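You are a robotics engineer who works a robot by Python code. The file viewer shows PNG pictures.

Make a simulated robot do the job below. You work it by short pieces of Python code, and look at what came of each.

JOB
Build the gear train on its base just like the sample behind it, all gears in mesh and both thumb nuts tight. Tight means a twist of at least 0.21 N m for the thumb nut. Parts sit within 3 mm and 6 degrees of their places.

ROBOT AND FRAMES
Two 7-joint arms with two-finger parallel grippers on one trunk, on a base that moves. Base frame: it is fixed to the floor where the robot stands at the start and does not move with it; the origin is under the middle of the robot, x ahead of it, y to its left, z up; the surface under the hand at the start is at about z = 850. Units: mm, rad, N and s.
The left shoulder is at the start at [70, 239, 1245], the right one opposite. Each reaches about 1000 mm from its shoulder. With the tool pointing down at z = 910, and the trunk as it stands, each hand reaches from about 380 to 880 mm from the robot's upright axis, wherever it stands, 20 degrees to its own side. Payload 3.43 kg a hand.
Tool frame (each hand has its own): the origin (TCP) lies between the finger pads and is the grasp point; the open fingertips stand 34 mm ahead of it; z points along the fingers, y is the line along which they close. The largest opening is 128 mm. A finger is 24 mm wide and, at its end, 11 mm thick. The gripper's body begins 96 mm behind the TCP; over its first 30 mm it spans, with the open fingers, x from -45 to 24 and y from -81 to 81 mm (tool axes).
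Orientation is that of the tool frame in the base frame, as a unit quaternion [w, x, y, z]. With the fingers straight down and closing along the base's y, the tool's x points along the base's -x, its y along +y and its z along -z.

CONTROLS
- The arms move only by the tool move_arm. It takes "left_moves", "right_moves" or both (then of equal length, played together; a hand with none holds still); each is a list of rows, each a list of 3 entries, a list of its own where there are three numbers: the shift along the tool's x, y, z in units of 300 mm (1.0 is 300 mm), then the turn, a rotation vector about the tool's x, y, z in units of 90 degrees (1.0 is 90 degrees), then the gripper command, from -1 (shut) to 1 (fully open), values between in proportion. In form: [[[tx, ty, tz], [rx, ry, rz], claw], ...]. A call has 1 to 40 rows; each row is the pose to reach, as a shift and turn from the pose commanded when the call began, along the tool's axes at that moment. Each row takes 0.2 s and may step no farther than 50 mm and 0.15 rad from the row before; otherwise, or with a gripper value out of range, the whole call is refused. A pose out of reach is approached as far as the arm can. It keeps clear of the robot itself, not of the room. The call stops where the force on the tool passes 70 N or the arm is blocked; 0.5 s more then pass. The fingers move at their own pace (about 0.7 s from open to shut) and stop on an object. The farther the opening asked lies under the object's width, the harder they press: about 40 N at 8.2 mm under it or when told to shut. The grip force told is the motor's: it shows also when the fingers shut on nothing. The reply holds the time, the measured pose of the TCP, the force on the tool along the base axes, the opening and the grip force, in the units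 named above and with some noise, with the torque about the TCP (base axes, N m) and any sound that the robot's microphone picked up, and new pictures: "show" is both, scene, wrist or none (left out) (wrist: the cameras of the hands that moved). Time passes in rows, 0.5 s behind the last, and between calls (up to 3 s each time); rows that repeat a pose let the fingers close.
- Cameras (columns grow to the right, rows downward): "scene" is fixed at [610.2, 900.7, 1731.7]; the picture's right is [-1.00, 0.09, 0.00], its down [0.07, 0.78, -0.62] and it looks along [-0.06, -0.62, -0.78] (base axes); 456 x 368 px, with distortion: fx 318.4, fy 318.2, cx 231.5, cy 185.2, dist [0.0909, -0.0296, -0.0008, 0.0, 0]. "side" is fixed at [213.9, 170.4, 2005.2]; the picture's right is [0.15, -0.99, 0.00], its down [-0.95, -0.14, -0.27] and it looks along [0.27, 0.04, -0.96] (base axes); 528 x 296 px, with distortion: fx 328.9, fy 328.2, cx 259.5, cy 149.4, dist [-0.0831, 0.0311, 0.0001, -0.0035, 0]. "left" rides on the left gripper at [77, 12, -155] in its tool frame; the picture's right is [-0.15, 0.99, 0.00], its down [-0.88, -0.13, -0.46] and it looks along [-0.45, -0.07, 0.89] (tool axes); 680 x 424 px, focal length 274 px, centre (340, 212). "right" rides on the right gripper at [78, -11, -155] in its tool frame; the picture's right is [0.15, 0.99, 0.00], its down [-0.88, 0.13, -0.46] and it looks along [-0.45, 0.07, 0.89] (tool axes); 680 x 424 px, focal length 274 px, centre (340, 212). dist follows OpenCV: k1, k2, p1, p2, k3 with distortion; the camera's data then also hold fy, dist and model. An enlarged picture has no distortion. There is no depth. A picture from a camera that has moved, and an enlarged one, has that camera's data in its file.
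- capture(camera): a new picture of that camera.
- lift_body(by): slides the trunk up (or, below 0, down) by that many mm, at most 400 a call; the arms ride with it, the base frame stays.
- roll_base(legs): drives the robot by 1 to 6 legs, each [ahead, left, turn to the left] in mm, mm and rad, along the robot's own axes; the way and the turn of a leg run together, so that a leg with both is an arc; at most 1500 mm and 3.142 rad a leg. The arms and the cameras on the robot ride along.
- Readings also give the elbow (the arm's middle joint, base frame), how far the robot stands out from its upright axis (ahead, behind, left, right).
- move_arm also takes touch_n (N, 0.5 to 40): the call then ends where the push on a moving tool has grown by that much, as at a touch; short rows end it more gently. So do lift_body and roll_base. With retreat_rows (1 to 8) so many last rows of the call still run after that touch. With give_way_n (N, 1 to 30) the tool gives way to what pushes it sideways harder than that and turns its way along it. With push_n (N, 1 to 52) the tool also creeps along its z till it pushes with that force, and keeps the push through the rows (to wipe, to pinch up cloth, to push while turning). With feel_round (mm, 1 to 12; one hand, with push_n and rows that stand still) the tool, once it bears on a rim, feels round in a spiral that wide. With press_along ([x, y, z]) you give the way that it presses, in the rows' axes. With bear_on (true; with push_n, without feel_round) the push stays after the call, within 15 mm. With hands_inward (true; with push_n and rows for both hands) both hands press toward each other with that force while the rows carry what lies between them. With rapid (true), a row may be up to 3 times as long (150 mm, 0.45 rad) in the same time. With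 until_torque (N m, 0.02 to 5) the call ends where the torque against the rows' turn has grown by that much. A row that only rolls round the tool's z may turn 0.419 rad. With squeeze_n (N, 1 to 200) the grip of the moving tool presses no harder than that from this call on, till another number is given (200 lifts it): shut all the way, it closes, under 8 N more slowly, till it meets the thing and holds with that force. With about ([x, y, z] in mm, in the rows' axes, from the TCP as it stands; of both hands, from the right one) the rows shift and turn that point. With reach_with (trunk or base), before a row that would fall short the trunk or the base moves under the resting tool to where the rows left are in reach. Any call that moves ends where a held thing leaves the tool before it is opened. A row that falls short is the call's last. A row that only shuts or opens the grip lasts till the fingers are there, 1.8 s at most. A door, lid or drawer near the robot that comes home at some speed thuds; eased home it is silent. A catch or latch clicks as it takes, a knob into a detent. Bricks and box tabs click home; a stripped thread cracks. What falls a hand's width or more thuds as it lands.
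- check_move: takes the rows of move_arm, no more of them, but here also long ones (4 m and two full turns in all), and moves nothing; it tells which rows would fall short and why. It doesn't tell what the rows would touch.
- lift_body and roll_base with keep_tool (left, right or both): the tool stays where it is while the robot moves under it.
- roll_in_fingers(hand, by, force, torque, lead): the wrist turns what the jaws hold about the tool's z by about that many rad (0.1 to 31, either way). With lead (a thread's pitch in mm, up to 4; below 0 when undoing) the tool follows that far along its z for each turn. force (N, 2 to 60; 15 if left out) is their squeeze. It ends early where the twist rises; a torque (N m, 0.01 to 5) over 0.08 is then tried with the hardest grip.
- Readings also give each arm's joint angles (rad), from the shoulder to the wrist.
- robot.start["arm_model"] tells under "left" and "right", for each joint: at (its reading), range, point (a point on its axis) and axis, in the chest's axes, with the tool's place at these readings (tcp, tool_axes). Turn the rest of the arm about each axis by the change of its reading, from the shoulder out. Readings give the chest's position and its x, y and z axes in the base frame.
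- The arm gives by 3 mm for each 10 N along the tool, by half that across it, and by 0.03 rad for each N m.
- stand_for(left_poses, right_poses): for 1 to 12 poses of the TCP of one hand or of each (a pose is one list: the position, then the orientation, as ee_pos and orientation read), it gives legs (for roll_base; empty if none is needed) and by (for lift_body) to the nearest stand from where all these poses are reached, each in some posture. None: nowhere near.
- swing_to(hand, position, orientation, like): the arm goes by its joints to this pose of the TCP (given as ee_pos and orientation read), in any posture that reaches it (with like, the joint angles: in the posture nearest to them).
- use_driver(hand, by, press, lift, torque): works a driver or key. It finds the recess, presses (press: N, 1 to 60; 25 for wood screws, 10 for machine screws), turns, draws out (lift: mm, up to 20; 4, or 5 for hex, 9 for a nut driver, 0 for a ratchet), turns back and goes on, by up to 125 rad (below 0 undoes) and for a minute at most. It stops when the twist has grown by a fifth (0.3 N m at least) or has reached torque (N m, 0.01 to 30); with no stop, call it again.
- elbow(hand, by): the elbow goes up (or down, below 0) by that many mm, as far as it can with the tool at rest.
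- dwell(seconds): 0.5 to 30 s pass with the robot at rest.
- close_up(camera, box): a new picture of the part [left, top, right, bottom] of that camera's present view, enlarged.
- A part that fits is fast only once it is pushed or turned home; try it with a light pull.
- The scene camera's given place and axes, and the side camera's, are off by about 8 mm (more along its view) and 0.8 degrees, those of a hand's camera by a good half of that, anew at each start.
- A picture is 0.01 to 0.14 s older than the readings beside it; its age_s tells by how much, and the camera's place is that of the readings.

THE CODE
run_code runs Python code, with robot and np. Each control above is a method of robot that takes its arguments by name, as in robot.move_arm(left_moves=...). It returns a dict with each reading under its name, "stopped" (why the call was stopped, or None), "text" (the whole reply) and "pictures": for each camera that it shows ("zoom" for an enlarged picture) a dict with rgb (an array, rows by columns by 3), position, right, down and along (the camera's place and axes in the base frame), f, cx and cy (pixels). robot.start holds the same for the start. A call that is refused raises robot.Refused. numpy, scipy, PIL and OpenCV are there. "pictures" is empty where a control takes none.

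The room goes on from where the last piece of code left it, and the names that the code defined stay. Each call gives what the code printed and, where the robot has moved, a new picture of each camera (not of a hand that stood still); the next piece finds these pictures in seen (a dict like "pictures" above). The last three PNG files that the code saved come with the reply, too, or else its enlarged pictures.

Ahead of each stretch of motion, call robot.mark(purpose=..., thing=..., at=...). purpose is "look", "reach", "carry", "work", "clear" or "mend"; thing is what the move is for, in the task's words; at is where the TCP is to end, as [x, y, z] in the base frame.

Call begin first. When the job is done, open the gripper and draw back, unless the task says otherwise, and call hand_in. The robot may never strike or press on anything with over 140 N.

Request:
begin()

```text
The code runs in /workdir/runs/start0.
time: 0.0
left_ee_pos: [355.2, 514.2, 1215.4]
left_orientation: [0.0, -0.001, 1.0, -0.001]
left_contact_force: [-0.1, -0.3, -0.2]
left_moment: [0.0, 0.01, -0.05]
left_gripper_width: 127.7
left_finger_force: 0.0
left_joint angles: [0.375, 2.032, -0.112, 2.105, 2.086, -1.592, 0.426]
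left_elbow: [33.0, 624.0, 1431.1]
right_ee_pos: [551.8, 106.0, 1147.5]
right_orientation: [-0.001, 0.001, 1.0, 0.0]
right_contact_force: [-0.2, 0.9, 0.5]
right_moment: [0.03, 0.0, -0.04]
right_gripper_width: 128.2
right_finger_force: 0.1
right_joint angles: [1.693, 0.033, -1.346, 1.515, -1.461, 1.803, -1.634]
right_elbow: [495.7, -218.4, 1304.8]
trunk travel left (down, up): [-725.0, 215.0]
robot x, y, heading: [-1.0, -2.7, 0.001]
stands out: [599.0, 299.0, 713.0, 303.0]
chest position: [5.8, 3.1, 1245.0]
chest axes: [[1.0, 0.0, -0.0031], [0.0, 1.0, -0.0023], [0.0031, 0.0023, 1.0]]
at 0 s; pictures: scene, right, left, side
```

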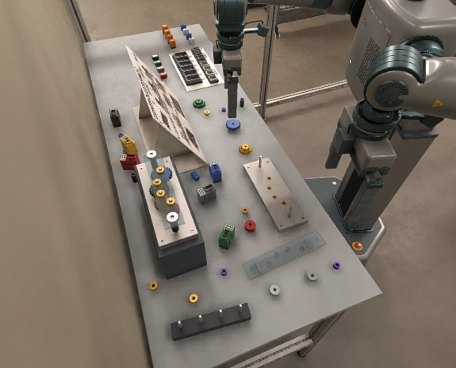

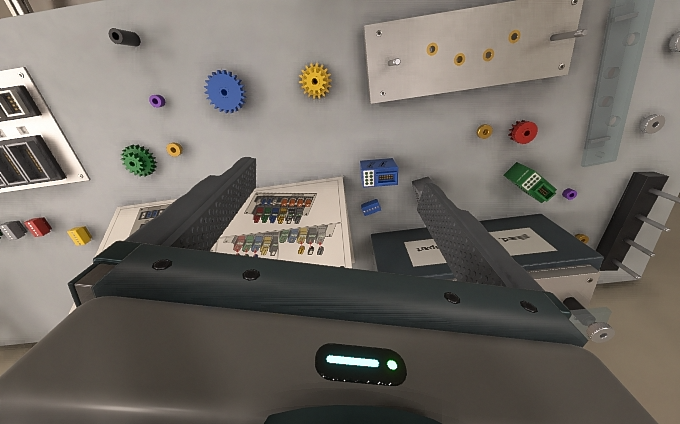

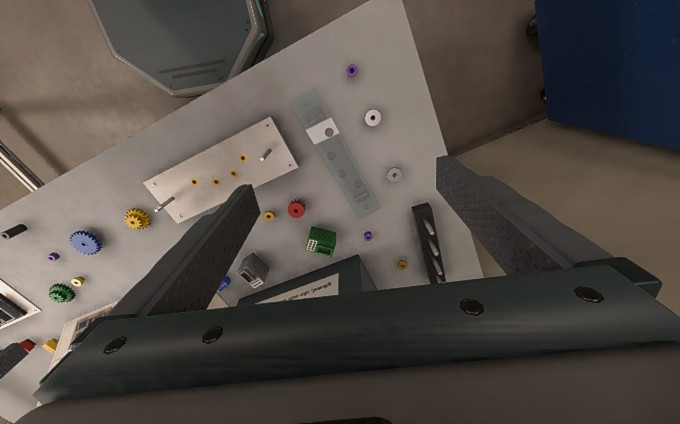

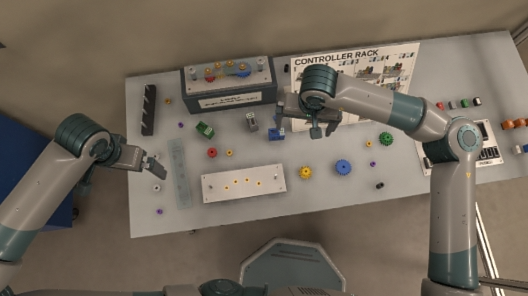

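```python
import numpy as np, cv2
from PIL import Image
print(robot.start.keys())
for k,v in robot.start['pictures'].items():
    print(k,{a:(b if a!='rgb' else b.shape) for a,b in v.items()})
r=robot.close_up(camera='scene',box=[125,135,215,255])
print(r['pictures']['zoom']['rgb'].shape)
Image.fromarray(r['pictures']['zoom']['rgb']).save('a.png')
r=robot.close_up(camera='side',box=[180,45,280,115])
Image.fromarray(r['pictures']['zoom']['rgb']).save('b.png')
r=robot.close_up(camera='side',box=[130,70,300,220])
Image.fromarray(r['pictures']['zoom']['rgb']).save('c.png')
print({a:(b if a!='rgb' else b.shape) for a,b in r['pictures']['zoom'].items()})
```

```text
dict_keys(['stopped', 'text', 'time', 'left_ee_pos', 'left_orientation', 'left_contact_force', 'left_moment', 'left_gripper_width', 'left_finger_force', 'left_joint angles', 'left_elbow', 'right_ee_pos', 'right_orientation', 'right_contact_force', 'right_moment', 'right_gripper_width', 'right_finger_force', 'right_joint angles', 'right_elbow', 'trunk travel left (down, up)', 'robot x, y, heading', 'stands out', 'chest position', 'chest axes', 'pictures', 'arm_model'])
scene {'position': array([ 610.2,  900.7, 1731.7]), 'right': array([-0.9959,  0.0907,  0.    ]), 'down': array([ 0.0711,  0.7808, -0.6208]), 'along': array([-0.0563, -0.6182, -0.784 ]), 'f': 318.4, 'cx': 231.5, 'cy': 185.2, 'fy': 318.2, 'dist': array([ 0.0909, -0.0296, -0.0008,  0.    ,  0.    ]), 'model': 'radial', 'age_s': 0.053, 'rgb': (368, 456, 3)}
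right {'position': array([ 475.5,   93.9, 1303.5]), 'right': array([-1.453e-01,  9.894e-01,  7.000e-04]), 'down': array([0.8813, 0.1292, 0.4545]), 'along': array([ 0.4496,  0.0666, -0.8908]), 'f': 274.0, 'cx': 340.0, 'cy': 212.0, 'age_s': 0.054, 'rgb': (424, 680, 3)}
left {'position': array([ 276.1,  526.3, 1371.6]), 'right': array([1.447e-01, 9.895e-01, 3.000e-04]), 'down': array([ 0.8809, -0.1288,  0.4556]), 'along': array([ 0.4508, -0.0656, -0.8902]), 'f': 274.0, 'cx': 340.0, 'cy': 212.0, 'age_s': 0.032, 'rgb': (424, 680, 3)}
side {'position': array([ 213.9,  170.4, 2005.2]), 'right': array([ 0.1499, -0.9887,  0.    ]), 'down': array([-0.9514, -0.1442, -0.2722]), 'along': array([ 0.2691,  0.0408, -0.9622]), 'f': 328.9, 'cx': 259.5, 'cy': 149.4, 'fy': 328.2, 'dist': array([-0.0831,  0.0311,  0.0001, -0.0035,  0.    ]), 'model': 'radial', 'age_s': 0.087, 'rgb': (296, 528, 3)}
(373, 456, 3)
{'position': array([ 213.9,  170.4, 2005.2]), 'right': array([ 0.1499, -0.9887,  0.    ]), 'down': array([-0.9514, -0.1442, -0.2722]), 'along': array([ 0.2691,  0.0408, -0.9622]), 'f': 639.4, 'cx': 351.6, 'cy': 156.8, 'age_s': 0.087, 'rgb': (296, 528, 3)}
at 0 s; pictures: a.png, b.png, c.png
```

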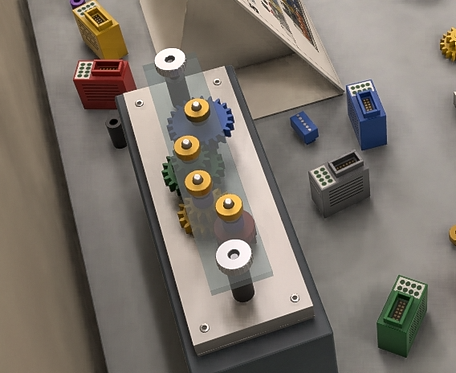

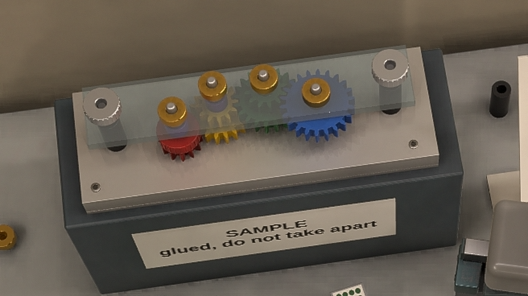

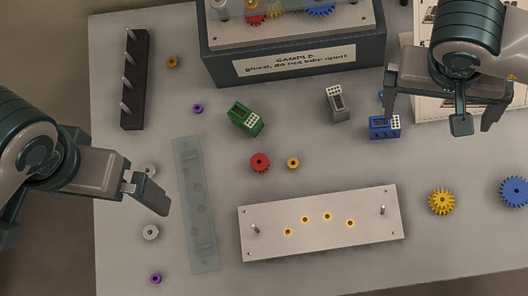

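```python
def zoom(cam,box,name=None,scale=2):
    r=robot.close_up(camera=cam,box=box)
    p=r['pictures']['zoom']
    if name:
        im=Image.fromarray(p['rgb'])
        im=im.resize((int(im.width*scale),int(im.height*scale)),Image.BICUBIC)
        im.save(name)
    return p
z1=zoom('scene',[135,140,195,200],'a.png')
z2=zoom('scene',[140,185,200,245],'b.png')
z3=zoom('side',[186,52,274,100],'c.png')
```

```text
at 0 s; pictures: a.png, b.png, c.png
```

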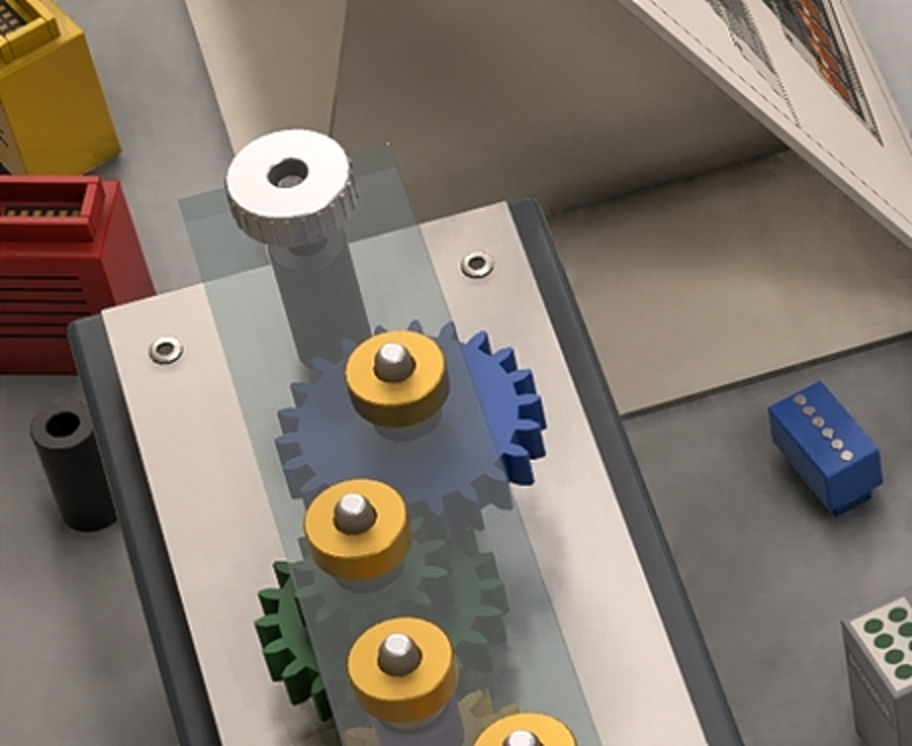

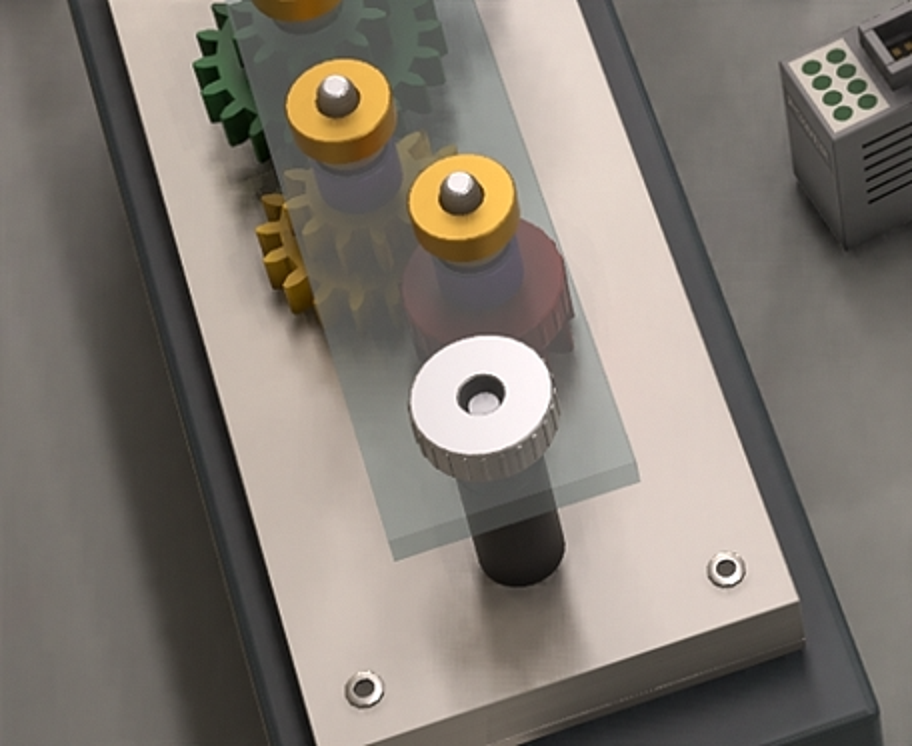

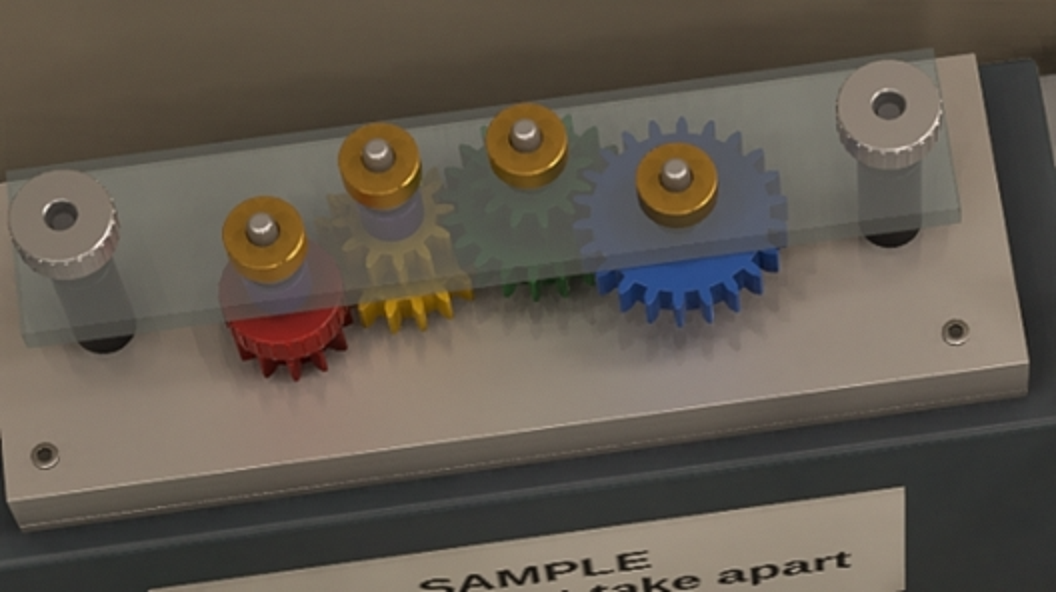

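```python
z1=zoom('side',[130,75,218,140],'a.png')
z2=zoom('side',[140,135,228,215],'b.png')
z3=zoom('side',[200,140,300,205],'c.png')
```

```text
at 0 s; pictures: a.png, b.png, c.png
```

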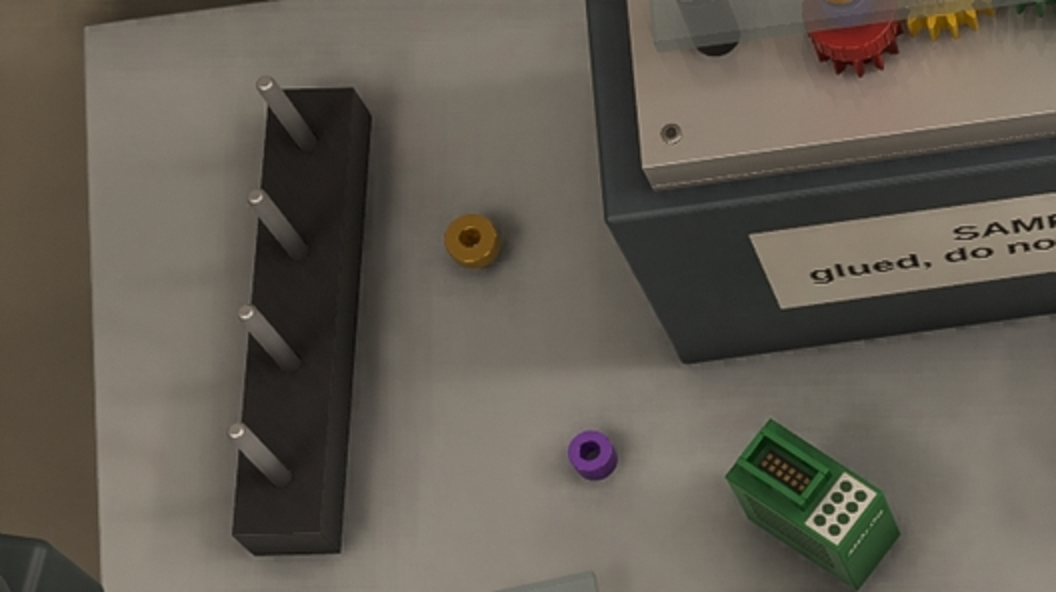

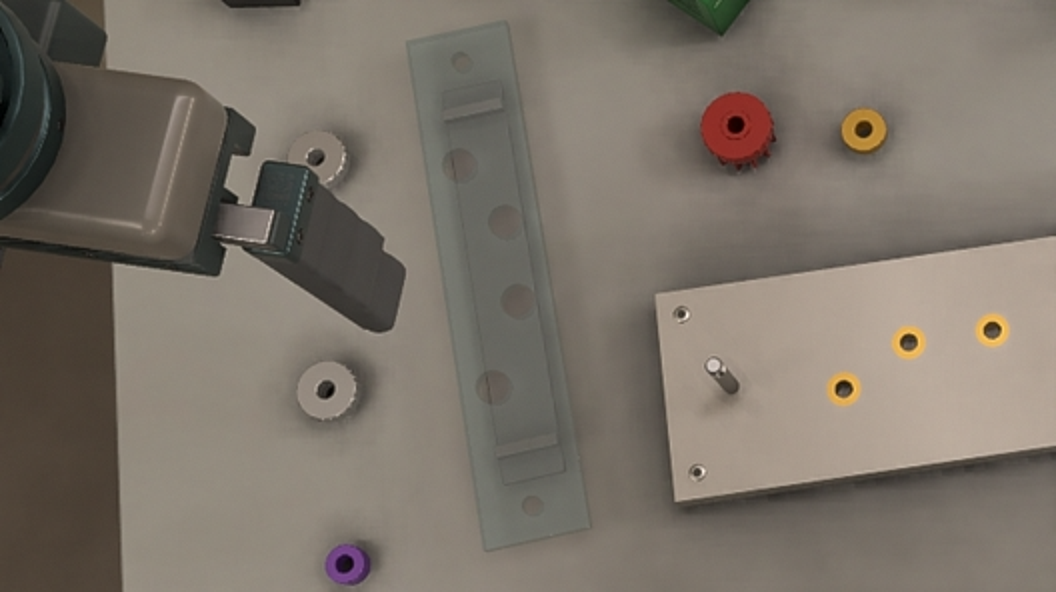

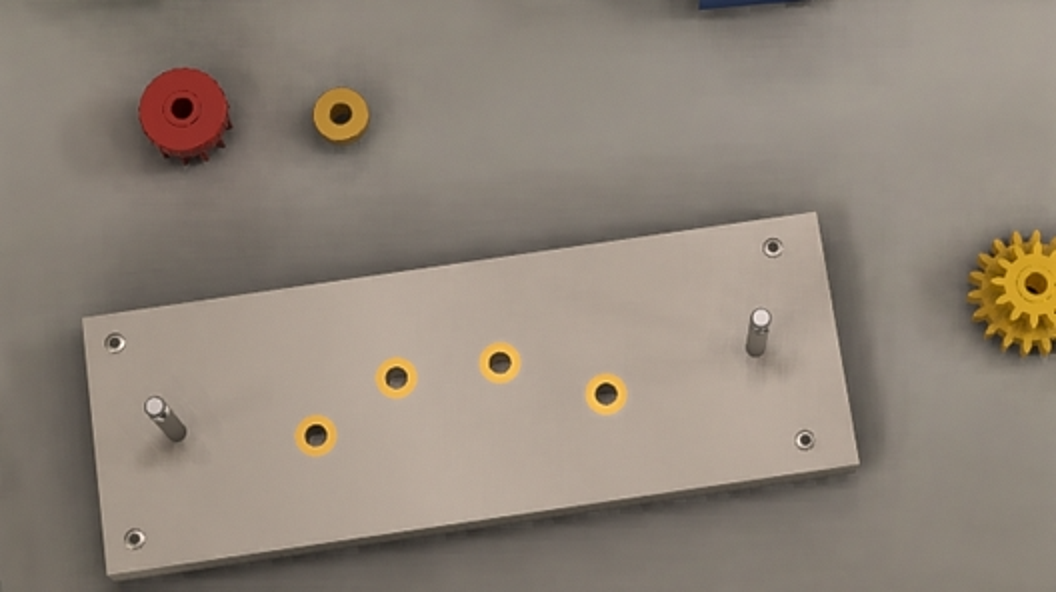

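```python
z1=zoom('side',[295,125,400,195],'a.png')
z2=zoom('right',[90,15,260,190],'b.png')
z3=zoom('right',[280,0,450,115],'c.png')
```

```text
at 0 s; pictures: a.png, b.png, c.png
```

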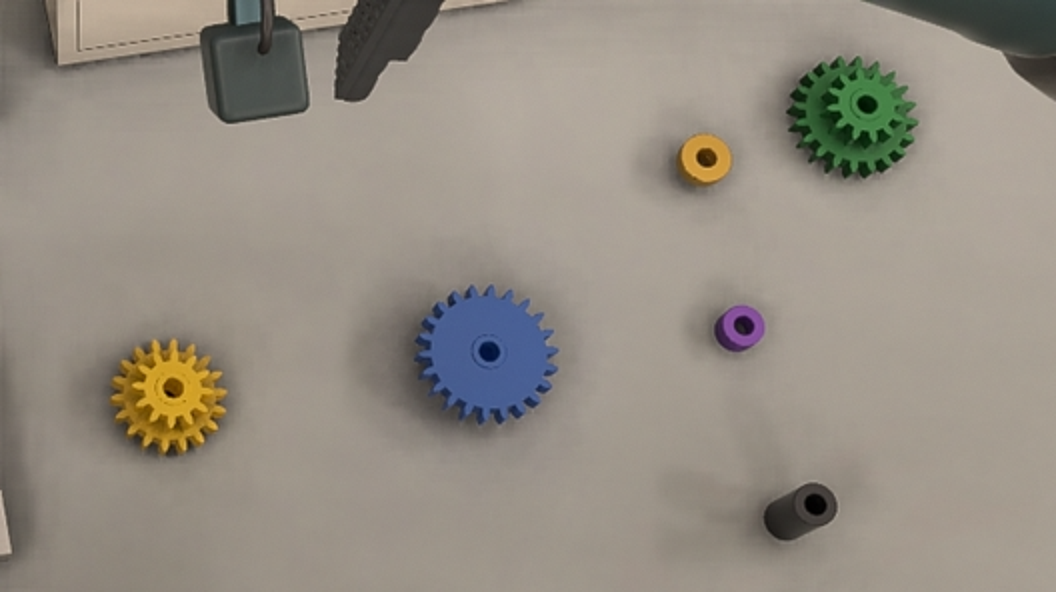

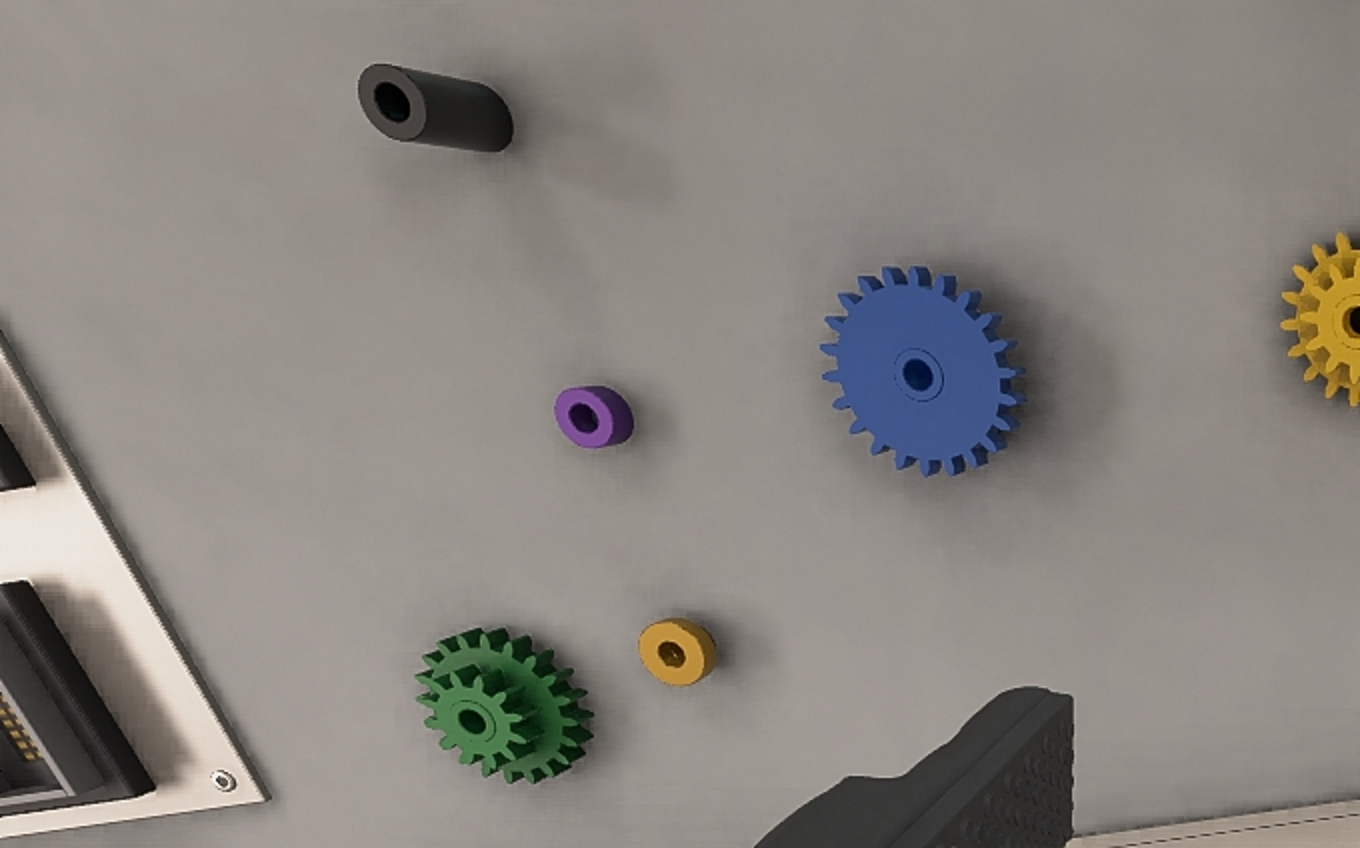

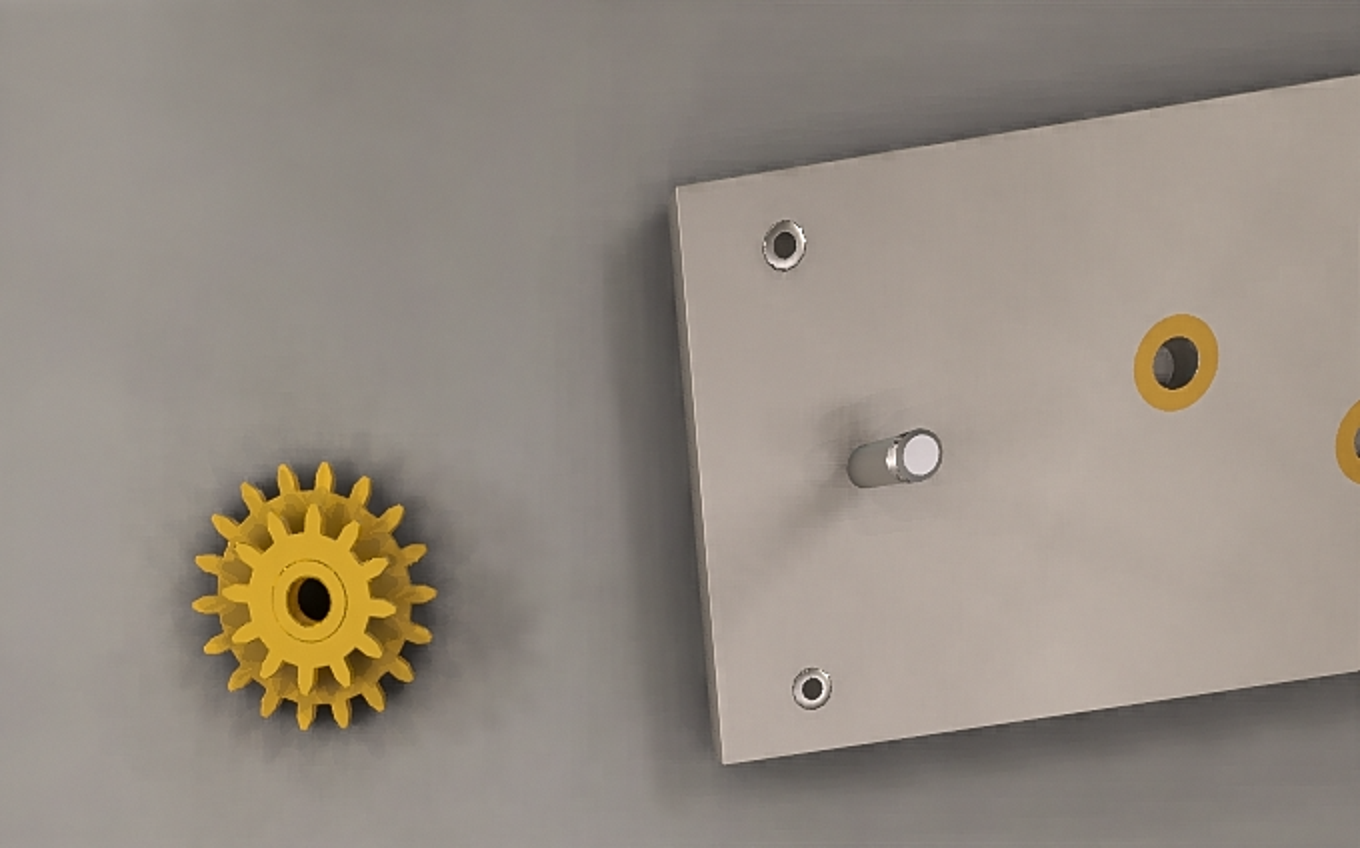

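```python
z1=zoom('scene',[185,90,261,160],'a.png')
z2=zoom('scene',[232,150,312,235],'b.png')
z3=zoom('scene',[140,260,260,345],'c.png')
```

```text
at 0 s; pictures: a.png, b.png, c.png
```

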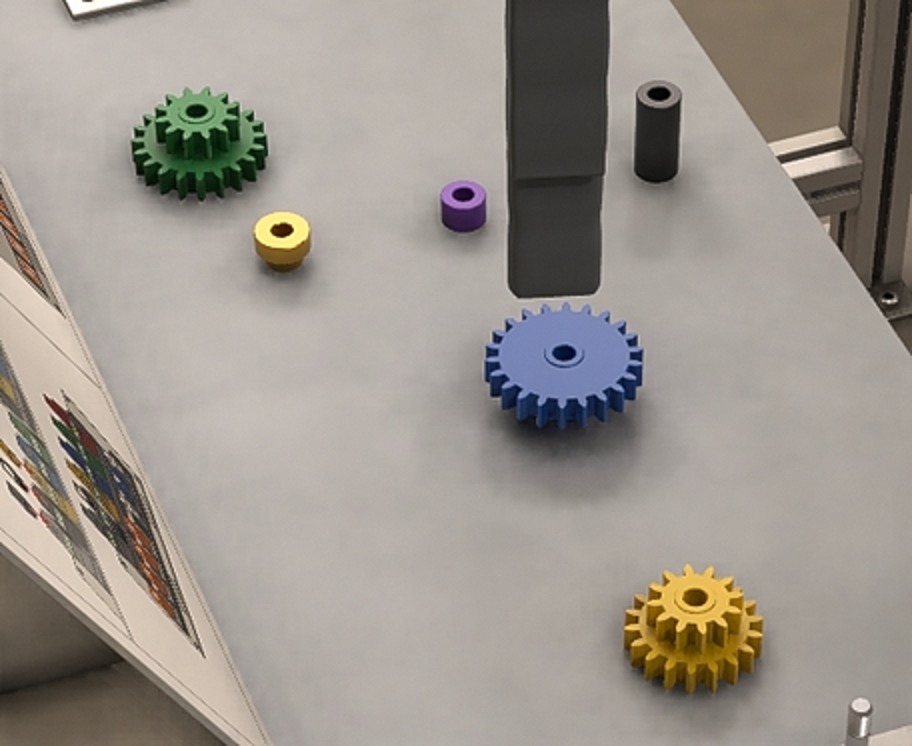

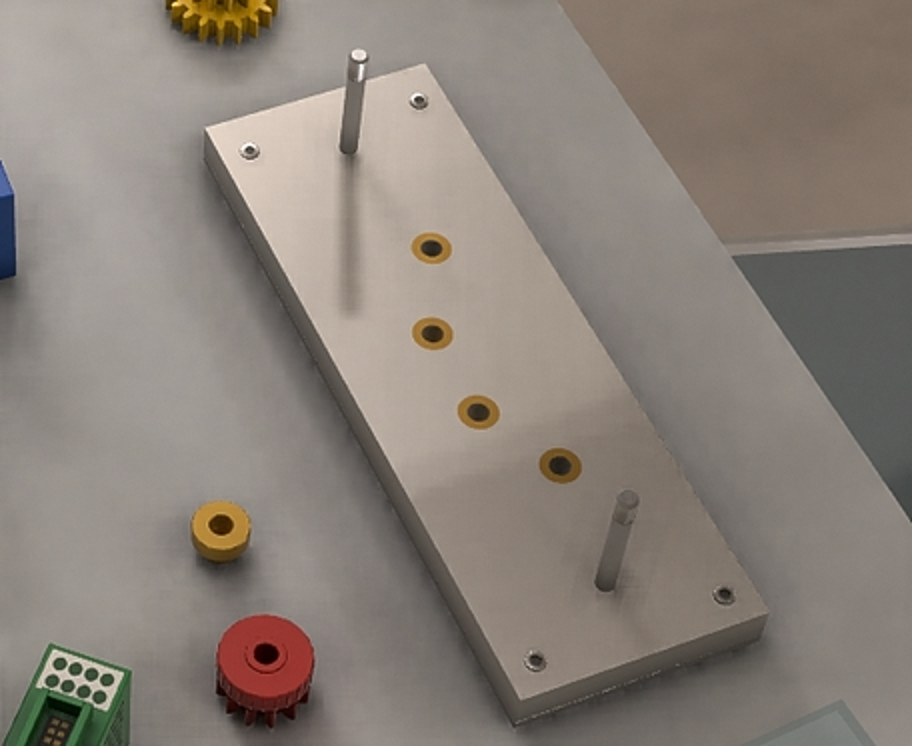

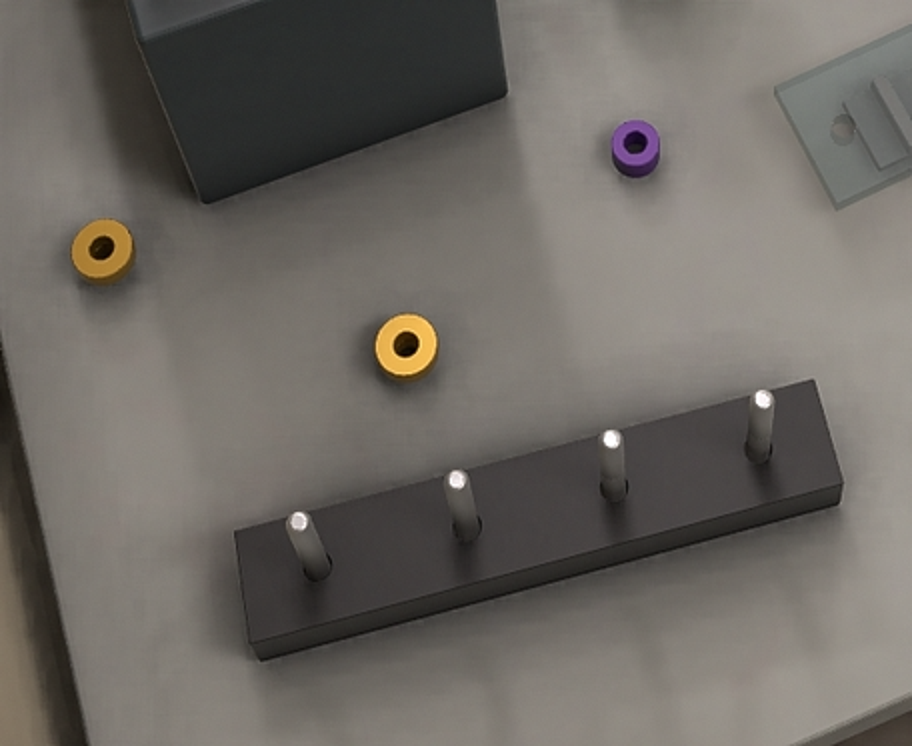

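```python
def zoomg(cam,box,name,scale=2,gamma=1.0,crop=None):
    r=robot.close_up(camera=cam,box=box)
    p=r['pictures']['zoom']
    a=(255*(p['rgb']/255.)**gamma).astype(np.uint8)
    im=Image.fromarray(a)
    if crop: im=im.crop(crop)
    im=im.resize((int(im.width*scale),int(im.height*scale)),Image.BICUBIC)
    im.save(name)
    return p
z1=zoomg('side',[200,58,256,90],'a.png',2.4,0.7)
z2=zoomg('scene',[140,160,190,215],'b.png',2.4,0.7)
z3=zoomg('right',[540,260,660,360],'c.png',2,0.7)
```

```text
at 0 s; pictures: a.png, b.png, c.png
```

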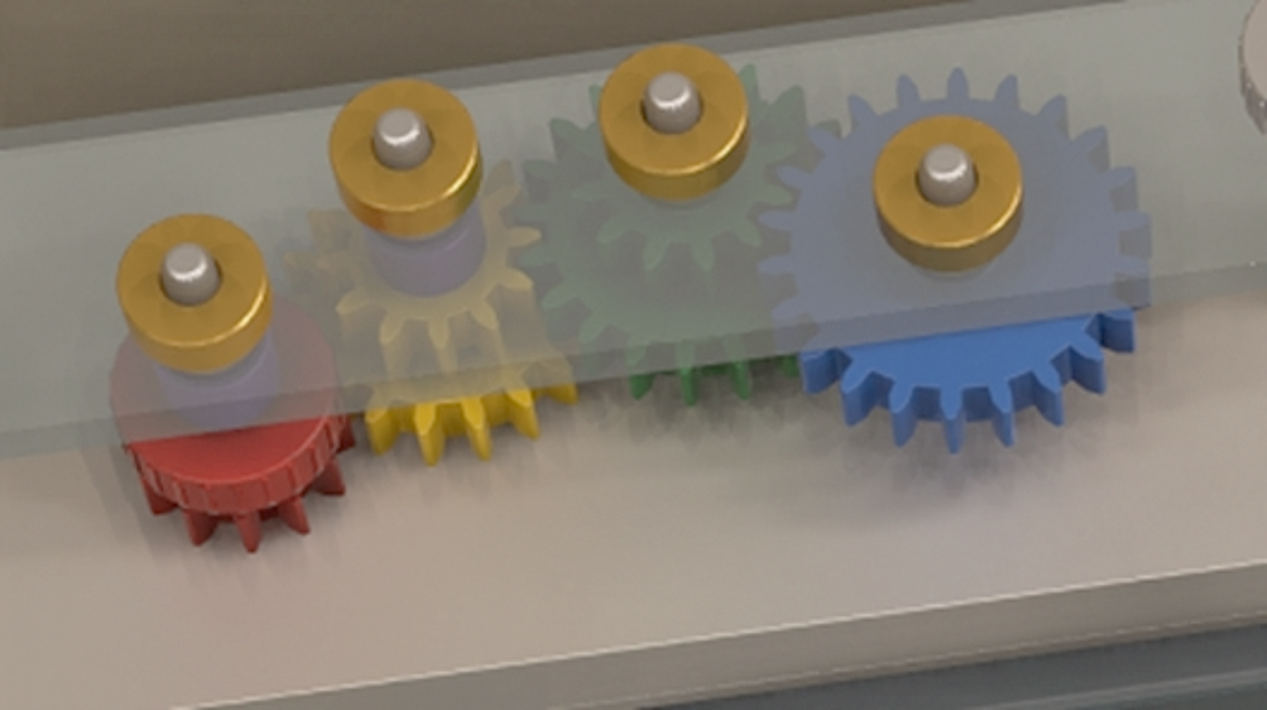

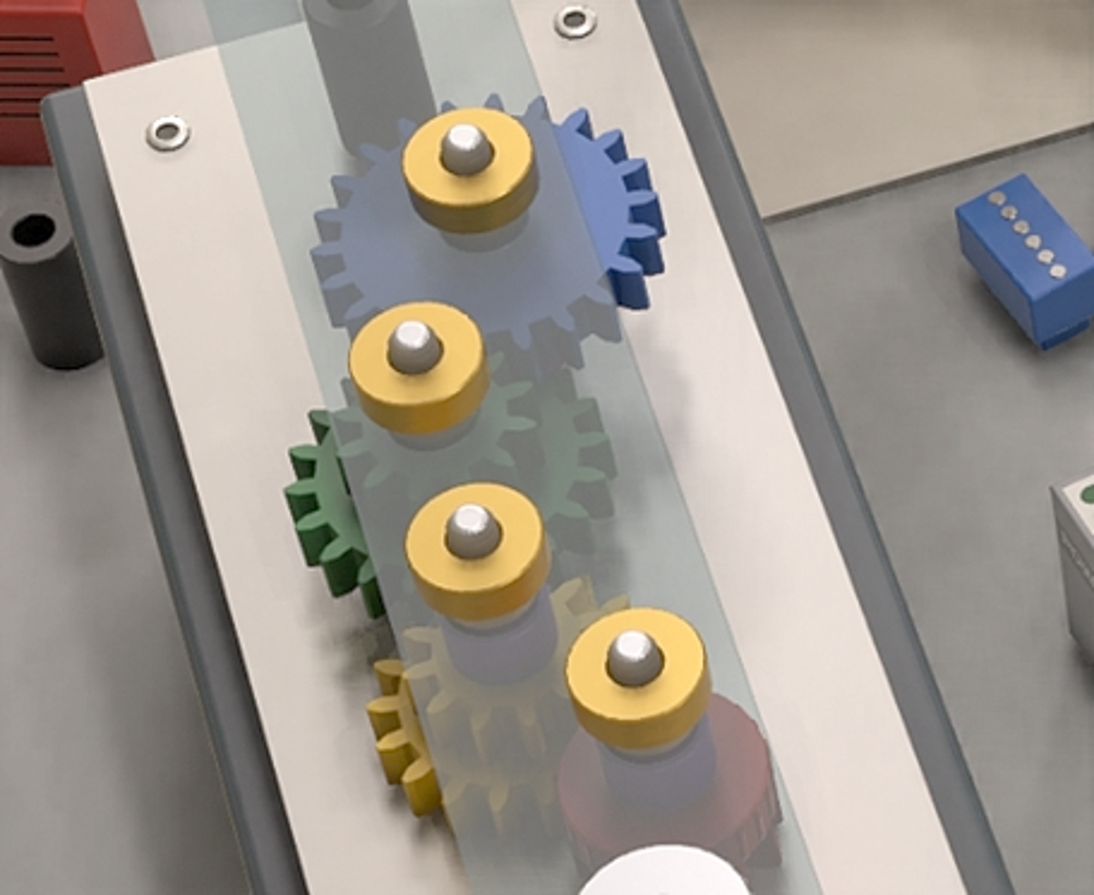

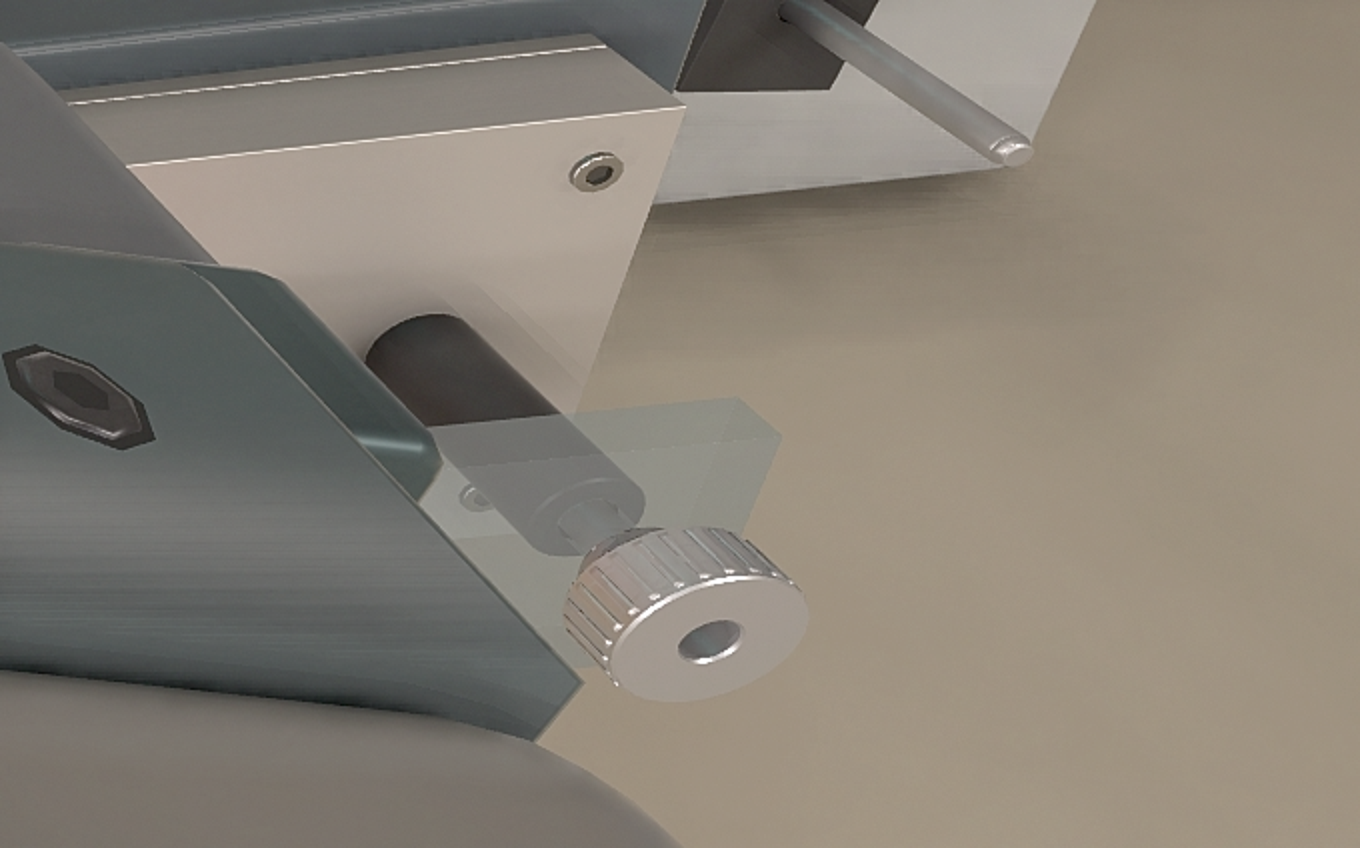

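```python
from scipy.spatial.transform import Rotation as Rot
from scipy.optimize import least_squares
def camR(p): return np.array([p['right'],p['down'],p['along']],float)
def ray(p,u,v):
    x=(u-p['cx'])/p['f']; y=(v-p['cy'])/p.get('fy',p['f'])
    if 'dist' in p:
        q=cv2.undistortPoints(np.array([[[x,y]]],float),np.eye(3),np.array(p['dist'],float))[0,0]; x,y=q
    d=camR(p).T@np.array([x,y,1.]); return np.array(p['position'],float),d/np.linalg.norm(d)
def proj(p,X):
    c=camR(p)@(np.array(X,float)-p['position']); x,y=c[0]/c[2],c[1]/c[2]
    if 'dist' in p:
        k1,k2,p1,p2,k3=p['dist']; r2=x*x+y*y; s=1+k1*r2+k2*r2*r2+k3*r2**3
        x,y=x*s+2*p1*x*y+p2*(r2+2*x*x), y*s+p1*(r2+2*y*y)+2*p2*x*y
    return np.array([p['f']*x+p['cx'],p.get('fy',p['f'])*y+p['cy']])
def onz(p,u,v,z):
    o,d=ray(p,u,v); return o+d*(z-o[2])/d[2]
def tri(rs):
    A=np.zeros((3,3));b=np.zeros(3)
    for o,d in rs:
        M=np.eye(3)-np.outer(d,d);A+=M;b+=M@o
    X=np.linalg.solve(A,b)
    return X,[round(float(np.linalg.norm(np.cross(X-o,d))),2) for o,d in rs]
P0=robot.start['pictures']
np.set_printoptions(precision=2,suppress=True,linewidth=160)
obs={'red':dict(scene=(250,225),side=(212,152),right=(524,131),left=(296,208)),
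'yellow':dict(scene=(245,147),side=(306,172),right=(315,80),left=(135,217)),
'blue':dict(scene=(233,124),side=(343,167),right=(225,91),left=(85,242)),
'green':dict(scene=(198,102),side=(387,138),right=(136,162),left=(59,295)),
'purpA':dict(scene=(222,109),side=(372,164),right=(156,101),left=(52,257)),
'purpB':dict(scene=(224,271),side=(181,125),right=(571,194),left=(368,236)),
'purpC':dict(scene=(336,265),side=(160,211),left=(352,70)),
'bushA':dict(scene=(208,111),side=(369,145),right=(173,150),left=(78,281)),
'bushB':dict(scene=(244,210),side=(230,153),right=(485,131),left=(269,216)),
'bushC':dict(scene=(194,298),side=(168,101),left=(402,265)),
'tubeA':dict(scene=(241,100),side=(381,184),right=(115,35),left=(6,235)),
'nutA':dict(scene=(311,276),side=(157,188),left=(373,117)),
'nutB':dict(scene=(275,290),side=(157,161),left=(394,174),right=(655,123)),
'h1':dict(scene=(279,199),side=(227,188),right=(514,37),left=(243,158)),
'h4':dict(scene=(268,177),side=(258,183),right=(432,49),left=(194,182)),
}
for k,o in obs.items():
    print(k,*tri([ray(P0[c],*uv) for c,uv in o.items()]))
print(robot.start['arm_model'])
```

```text
red [507.01 390.4  865.69] [7.01, 10.12, 7.6, 10.71]
yellow [482.46  51.73 866.95] [9.86, 11.44, 11.65, 9.05]
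blue [517.71 -75.65 874.2 ] [9.07, 11.42, 11.07, 7.9]
green [ 652.13 -230.27  869.42] [11.2, 11.51, 12.68, 8.5]
purpA [ 550.17 -185.3   861.9 ] [10.62, 11.59, 11.31, 6.42]
purpB [598.   528.46 857.49] [5.35, 13.91, 8.25, 13.49]
purpC [270.56 535.34 851.33] [5.76, 9.66, 12.89]
bushA [ 616.19 -162.25  872.64] [12.86, 14.23, 12.09, 13.16]
bushB [517.01 329.14 862.  ] [5.92, 14.04, 7.04, 11.39]
bushC [678.59 598.21 868.68] [5.42, 12.98, 12.49]
tubeA [ 471.55 -213.56  883.44] [9.11, 8.55, 11.68, 5.73]
nutA [349.89 563.21 855.64] [6.0, 11.42, 12.93]
nutB [460.39 592.65 854.58] [4.19, 25.68, 15.62, 13.77]
h1 [391.92 313.18 872.65] [15.65, 16.32, 9.53, 13.3]
h4 [420.65 209.82 873.16] [8.69, 12.0, 9.71, 8.99]
{'left': {'at': [0.37437, 2.03139, -0.11153, 2.10399, 2.08567, -1.59174, 0.42656], 'range': [[-1.15192, 2.96706], [-0.40143, 2.56563], [-2.56563, 2.56563], [0.03491, 2.51327], [-2.86234, 2.86234], [-2.00713, 2.00713], [-3.00197, 3.00197]], 'point': [[66.1, 160.5, 0.9], [66.1, 236.6, 1.1], [45.1, 351.6, 54.5], [27.3, 621.6, 187.9], [136.7, 603.1, 206.8], [345.1, 508.6, 212.4], [345.4, 508.8, 157.4]], 'axis': [[0.0, -1.0, -0.0023], [0.9296, -0.0008, 0.3686], [0.1638, -0.8949, -0.4152], [0.2247, 0.4437, -0.8676], [-0.9105, 0.4128, -0.0247], [-0.4128, -0.9108, -0.0051], [-0.0055, -0.0031, 1.0]], 'slides': [False, False, False, False, False, False, False], 'tcp': [346.4, 509.3, -23.6], 'tool_axes': [[-1.0, -0.001, -0.0055], [-0.001, 1.0, 0.0031], [0.0055, 0.0031, -1.0]]}, 'right': {'at': [1.69297, 0.03264, -1.34635, 1.51425, -1.46067, 1.80258, -1.63363], 'range': [[-1.15192, 2.96706], [-0.40143, 2.56563], [-2.56563, 2.56563], [0.03491, 2.51327], [-2.86234, 2.86234], [-2.00713, 2.00713], [-3.00197, 3.00197]], 'point': [[66.1, -166.1, 0.2], [66.1, -242.3, 0.0], [193.6, -246.5, 16.1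], [491.1, -224.6, 60.9], [529.8, -122.9, 89.7], [543.5, 99.2, 143.2], [543.8, 99.4, 88.2]], 'axis': [[0.0, -1.0, -0.0023], [0.1249, 0.0022, -0.9922], [0.9916, -0.0329, 0.1248], [-0.129, -0.2246, 0.9659], [0.0598, 0.9705, 0.2336], [-0.998, 0.0627, -0.0049], [0.0051, 0.0037, -1.0]], 'slides': [False, False, False, False, False, False, False], 'tcp': [544.7, 100.1, -92.8], 'tool_axes': [[-1.0, 0.0, -0.0051], [0.0, 1.0, 0.0037], [0.0051, 0.0037, -1.0]]}}
at 0 s; pictures: none, as the robot has not moved
```

```python
SZ={'scene':(456,368),'side':(528,296),'left':(680,424),'right':(680,424)}
def zoom_px(cam,u,v,k=6):
    W,H=SZ[cam]; w,h=W/k,H/k
    l=min(max(u-w/2,0),W-w); t=min(max(v-h/2,0),H-h)
    return robot.close_up(camera=cam,box=[float(l),float(t),float(l+w),float(t+h)])['pictures']['zoom']
# tile all cameras over the work area
T0={}
for cam,(l,t,r,b) in {'side':(125,45,420,230),'scene':(110,85,360,345),'left':(0,40,470,320),'right':(90,0,680,300)}.items():
    W,H=SZ[cam]; w,h=W/6,H/6
    us=np.linspace(l+w/2,r-w/2,int(np.ceil((r-l-w)/(w*0.7)))+1); vs=np.linspace(t+h/2,b-h/2,int(np.ceil((b-t-h)/(h*0.65)))+1)
    T0[cam]=[zoom_px(cam,u,v) for v in vs for u in us]
    print(cam,len(T0[cam]),T0[cam][0]['f'],T0[cam][0]['rgb'].shape, np.std([p['position'] for p in T0[cam]],axis=0),np.std([p['along'] for p in T0[cam]],axis=0)*1000)
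Image.fromarray(T0['left'][10]['rgb']).save('a.png')
```

```text
side 30 1905.1 (296, 528, 3) [0. 0. 0.] [0. 0. 0.]
scene 30 1939.4 (373, 456, 3) [0. 0. 0.] [0. 0. 0.]
left 36 1643.2 (424, 680, 3) [0. 0. 0.] [0. 0. 0.]
right 48 1643.2 (424, 680, 3) [0. 0. 0.] [0. 0. 0.]
at 0 s; pictures: a.png
```

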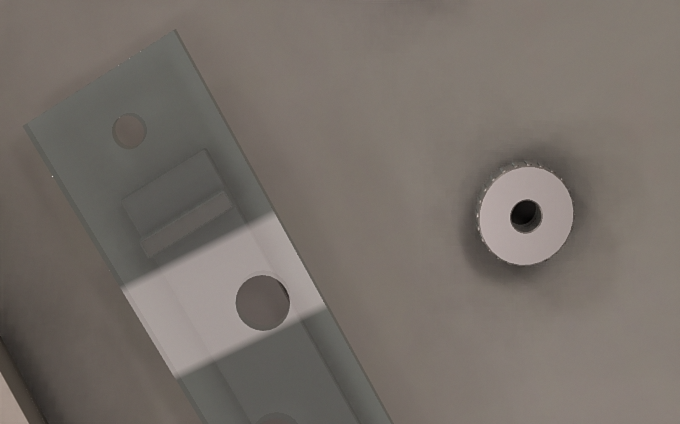

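```python
from scipy.ndimage import map_coordinates, gaussian_filter
from scipy.optimize import minimize
def projN(p,X):
    c=(np.atleast_2d(X)-p['position'])@camR(p).T
    return np.stack([p['f']*c[:,0]/c[:,2]+p['cx'],p['f']*c[:,1]/c[:,2]+p['cy']],1)
def best_tile(tiles,X):
    best=None
    for p in tiles:
        u,v=proj(p,X);H,W=p['rgb'].shape[:2]
        m=min(u,W-u,v,H-v)
        if best is None or m>best[0]: best=(m,p)
    return best[1]
def circ(X,r,n=72,a0=0,a1=2*np.pi):
    a=np.linspace(a0,a1,n,endpoint=False); return np.array(X,float)+r*np.stack([np.cos(a),np.sin(a),0*a],1)
def fitcirc(p,X,r,search=12,rs=(0.85,1.15),sig=0.8,mask=None,fixr=False):
    """horizontal circle near X; pixel coords are continuous (pixel centre at +.5). returns centre on z plane, radius, px, score"""
    im=p['rgb'].astype(np.float32)
    g=[gaussian_filter(im[...,c],sig) for c in range(3)]
    X=np.array(X,float)
    def sample(P): return np.stack([map_coordinates(ch,[P[...,1]-.5,P[...,0]-.5],order=1,mode='nearest') for ch in g],-1)
    def score(du,dv,rr):
        P=projN(p,circ(X,rr)); t=np.roll(P,-1,0)-np.roll(P,1,0); n=np.stack([t[:,1],-t[:,0]],1); n/=np.linalg.norm(n,axis=1)[:,None]
        if mask is not None: P=P[mask];n=n[mask]
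        off=np.stack([np.atleast_1d(du),np.atleast_1d(dv)],-1)[:,None,:]
        d=sample(P+off+n*1.0)-sample(P+off-n*1.0)
        return np.sqrt(np.linalg.norm(d,axis=-1)+1).mean(-1)
    du,dv=np.meshgrid(np.arange(-search,search+.1,1.),np.arange(-search,search+.1,1.));du=du.ravel();dv=dv.ravel()
    pr=np.linalg.norm(projN(p,circ(X,r))-proj(p,X),axis=1).max()
    best=(-1,)
    for rr in ([r] if fixr else np.arange(rs[0]*r,rs[1]*r,r/pr*0.8)):
        s=score(du,dv,rr);i=s.argmax()
        if s[i]>best[0]: best=(s[i],du[i],dv[i],rr)
    f=(lambda q:-score(q[0],q[1],r if fixr else q[2]*r/pr)[0])
    x0=np.array([best[1],best[2],best[3]*pr/r])
    o=minimize(f,x0,method='Nelder-Mead',options=dict(initial_simplex=np.vstack([x0,x0+np.eye(3)*.6]),xatol=.02,fatol=1e-4))
    px=proj(p,X)+o.x[:2]; rr=r if fixr else o.x[2]*r/pr
    return onz(p,*px,X[2]),rr,px,-o.fun
def crop_show(p,X,circles=(),half=50,out=200,gamma=0.8,label=''):
    u,v=proj(p,X); s=out/(2*half)
    M=np.array([[s,0,-(u-half)*s+s*.5-.5],[0,s,-(v-half)*s+s*.5-.5]])
    im=cv2.warpAffine((255*(p['rgb']/255.)**gamma).astype(np.uint8),M,(out,out),flags=cv2.INTER_CUBIC)
    for C,r in circles:
        for q in projN(p,circ(C,r,24)):
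            cv2.circle(im,(int(round(((q[0]-(u-half))*s-.5)*16)),int(round(((q[1]-(v-half))*s-.5)*16))),12,(0,255,255),-1,cv2.LINE_AA,4)
    cv2.putText(im,label,(2,12),0,.42,(255,255,255),1,cv2.LINE_AA)
    return im
def montage(ims,cols,name):
    ims=list(ims)
    while len(ims)%cols: ims.append(np.zeros_like(ims[0]))
    Image.fromarray(np.vstack([np.hstack(ims[i:i+cols]) for i in range(0,len(ims),cols)])).save(name)
feat={ # name: (z, r, pixel guesses)
'h1':(862,8,dict(scene=(280.5,202.5),side=(226.5,188),right=(514,37),left=(243,158))),
'h2':(862,8,dict(scene=(273.5,196.5),side=(235.5,181.7),right=(488,55),left=(233,174))),
'h3':(862,8,dict(scene=(268.5,187.5),side=(247,180),right=(459,60),left=(216,182))),
'h4':(862,8,dict(scene=(268,178),side=(258.5,183.5),right=(432,49),left=(194,182))),
'purpA':(862,8,dict(scene=(222,109),side=(372,163.7),right=(155,101),left=(52,257))),
'purpB':(862,8,dict(scene=(224,271),side=(181,125),right=(571,194),left=(368,236))),
'purpC':(862,8,dict(scene=(336,265),side=(160,211),left=(352,70))),
'bushA':(865,10,dict(scene=(207,111),side=(368.5,145),right=(173,150),left=(78,281))),
'bushB':(865,10,dict(scene=(245,210),side=(230,152.7),right=(485,131),left=(269,216))),
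'bushC':(865,10,dict(scene=(194,298),side=(168,101),left=(402,265))),
'tubeA':(885,8,dict(scene=(241,100),side=(381,183.7),right=(114,35))),
'nutA':(865,14,dict(scene=(311,276),side=(157,188),left=(373,117))),
'nutB':(865,14,dict(scene=(275,289),left=(394,174),right=(655,123))),
'red':(875,17,dict(scene=(250,225),side=(212,152),right=(524,131),left=(296,208))),
}
OB={};ims=[]
for k,(z,r,o) in feat.items():
    for c in ['scene','side','right','left']:
        if c not in o: ims.append(np.zeros((150,150,3),np.uint8)); continue
        X=onz(P0[c],*o[c],z); p=best_tile(T0[c],X)
        C,rr,px,s=fitcirc(p,X,r,search=16)
        OB[k,c]=(p,px,rr)
        ims.append(crop_show(p,C,[(C,rr)],half=70 if r>12 else 50,out=150,label=f'{k} {c} {rr:.1f}'))
montage(ims,8,'a.png')
```

```text
at 0 s; pictures: a.png
```

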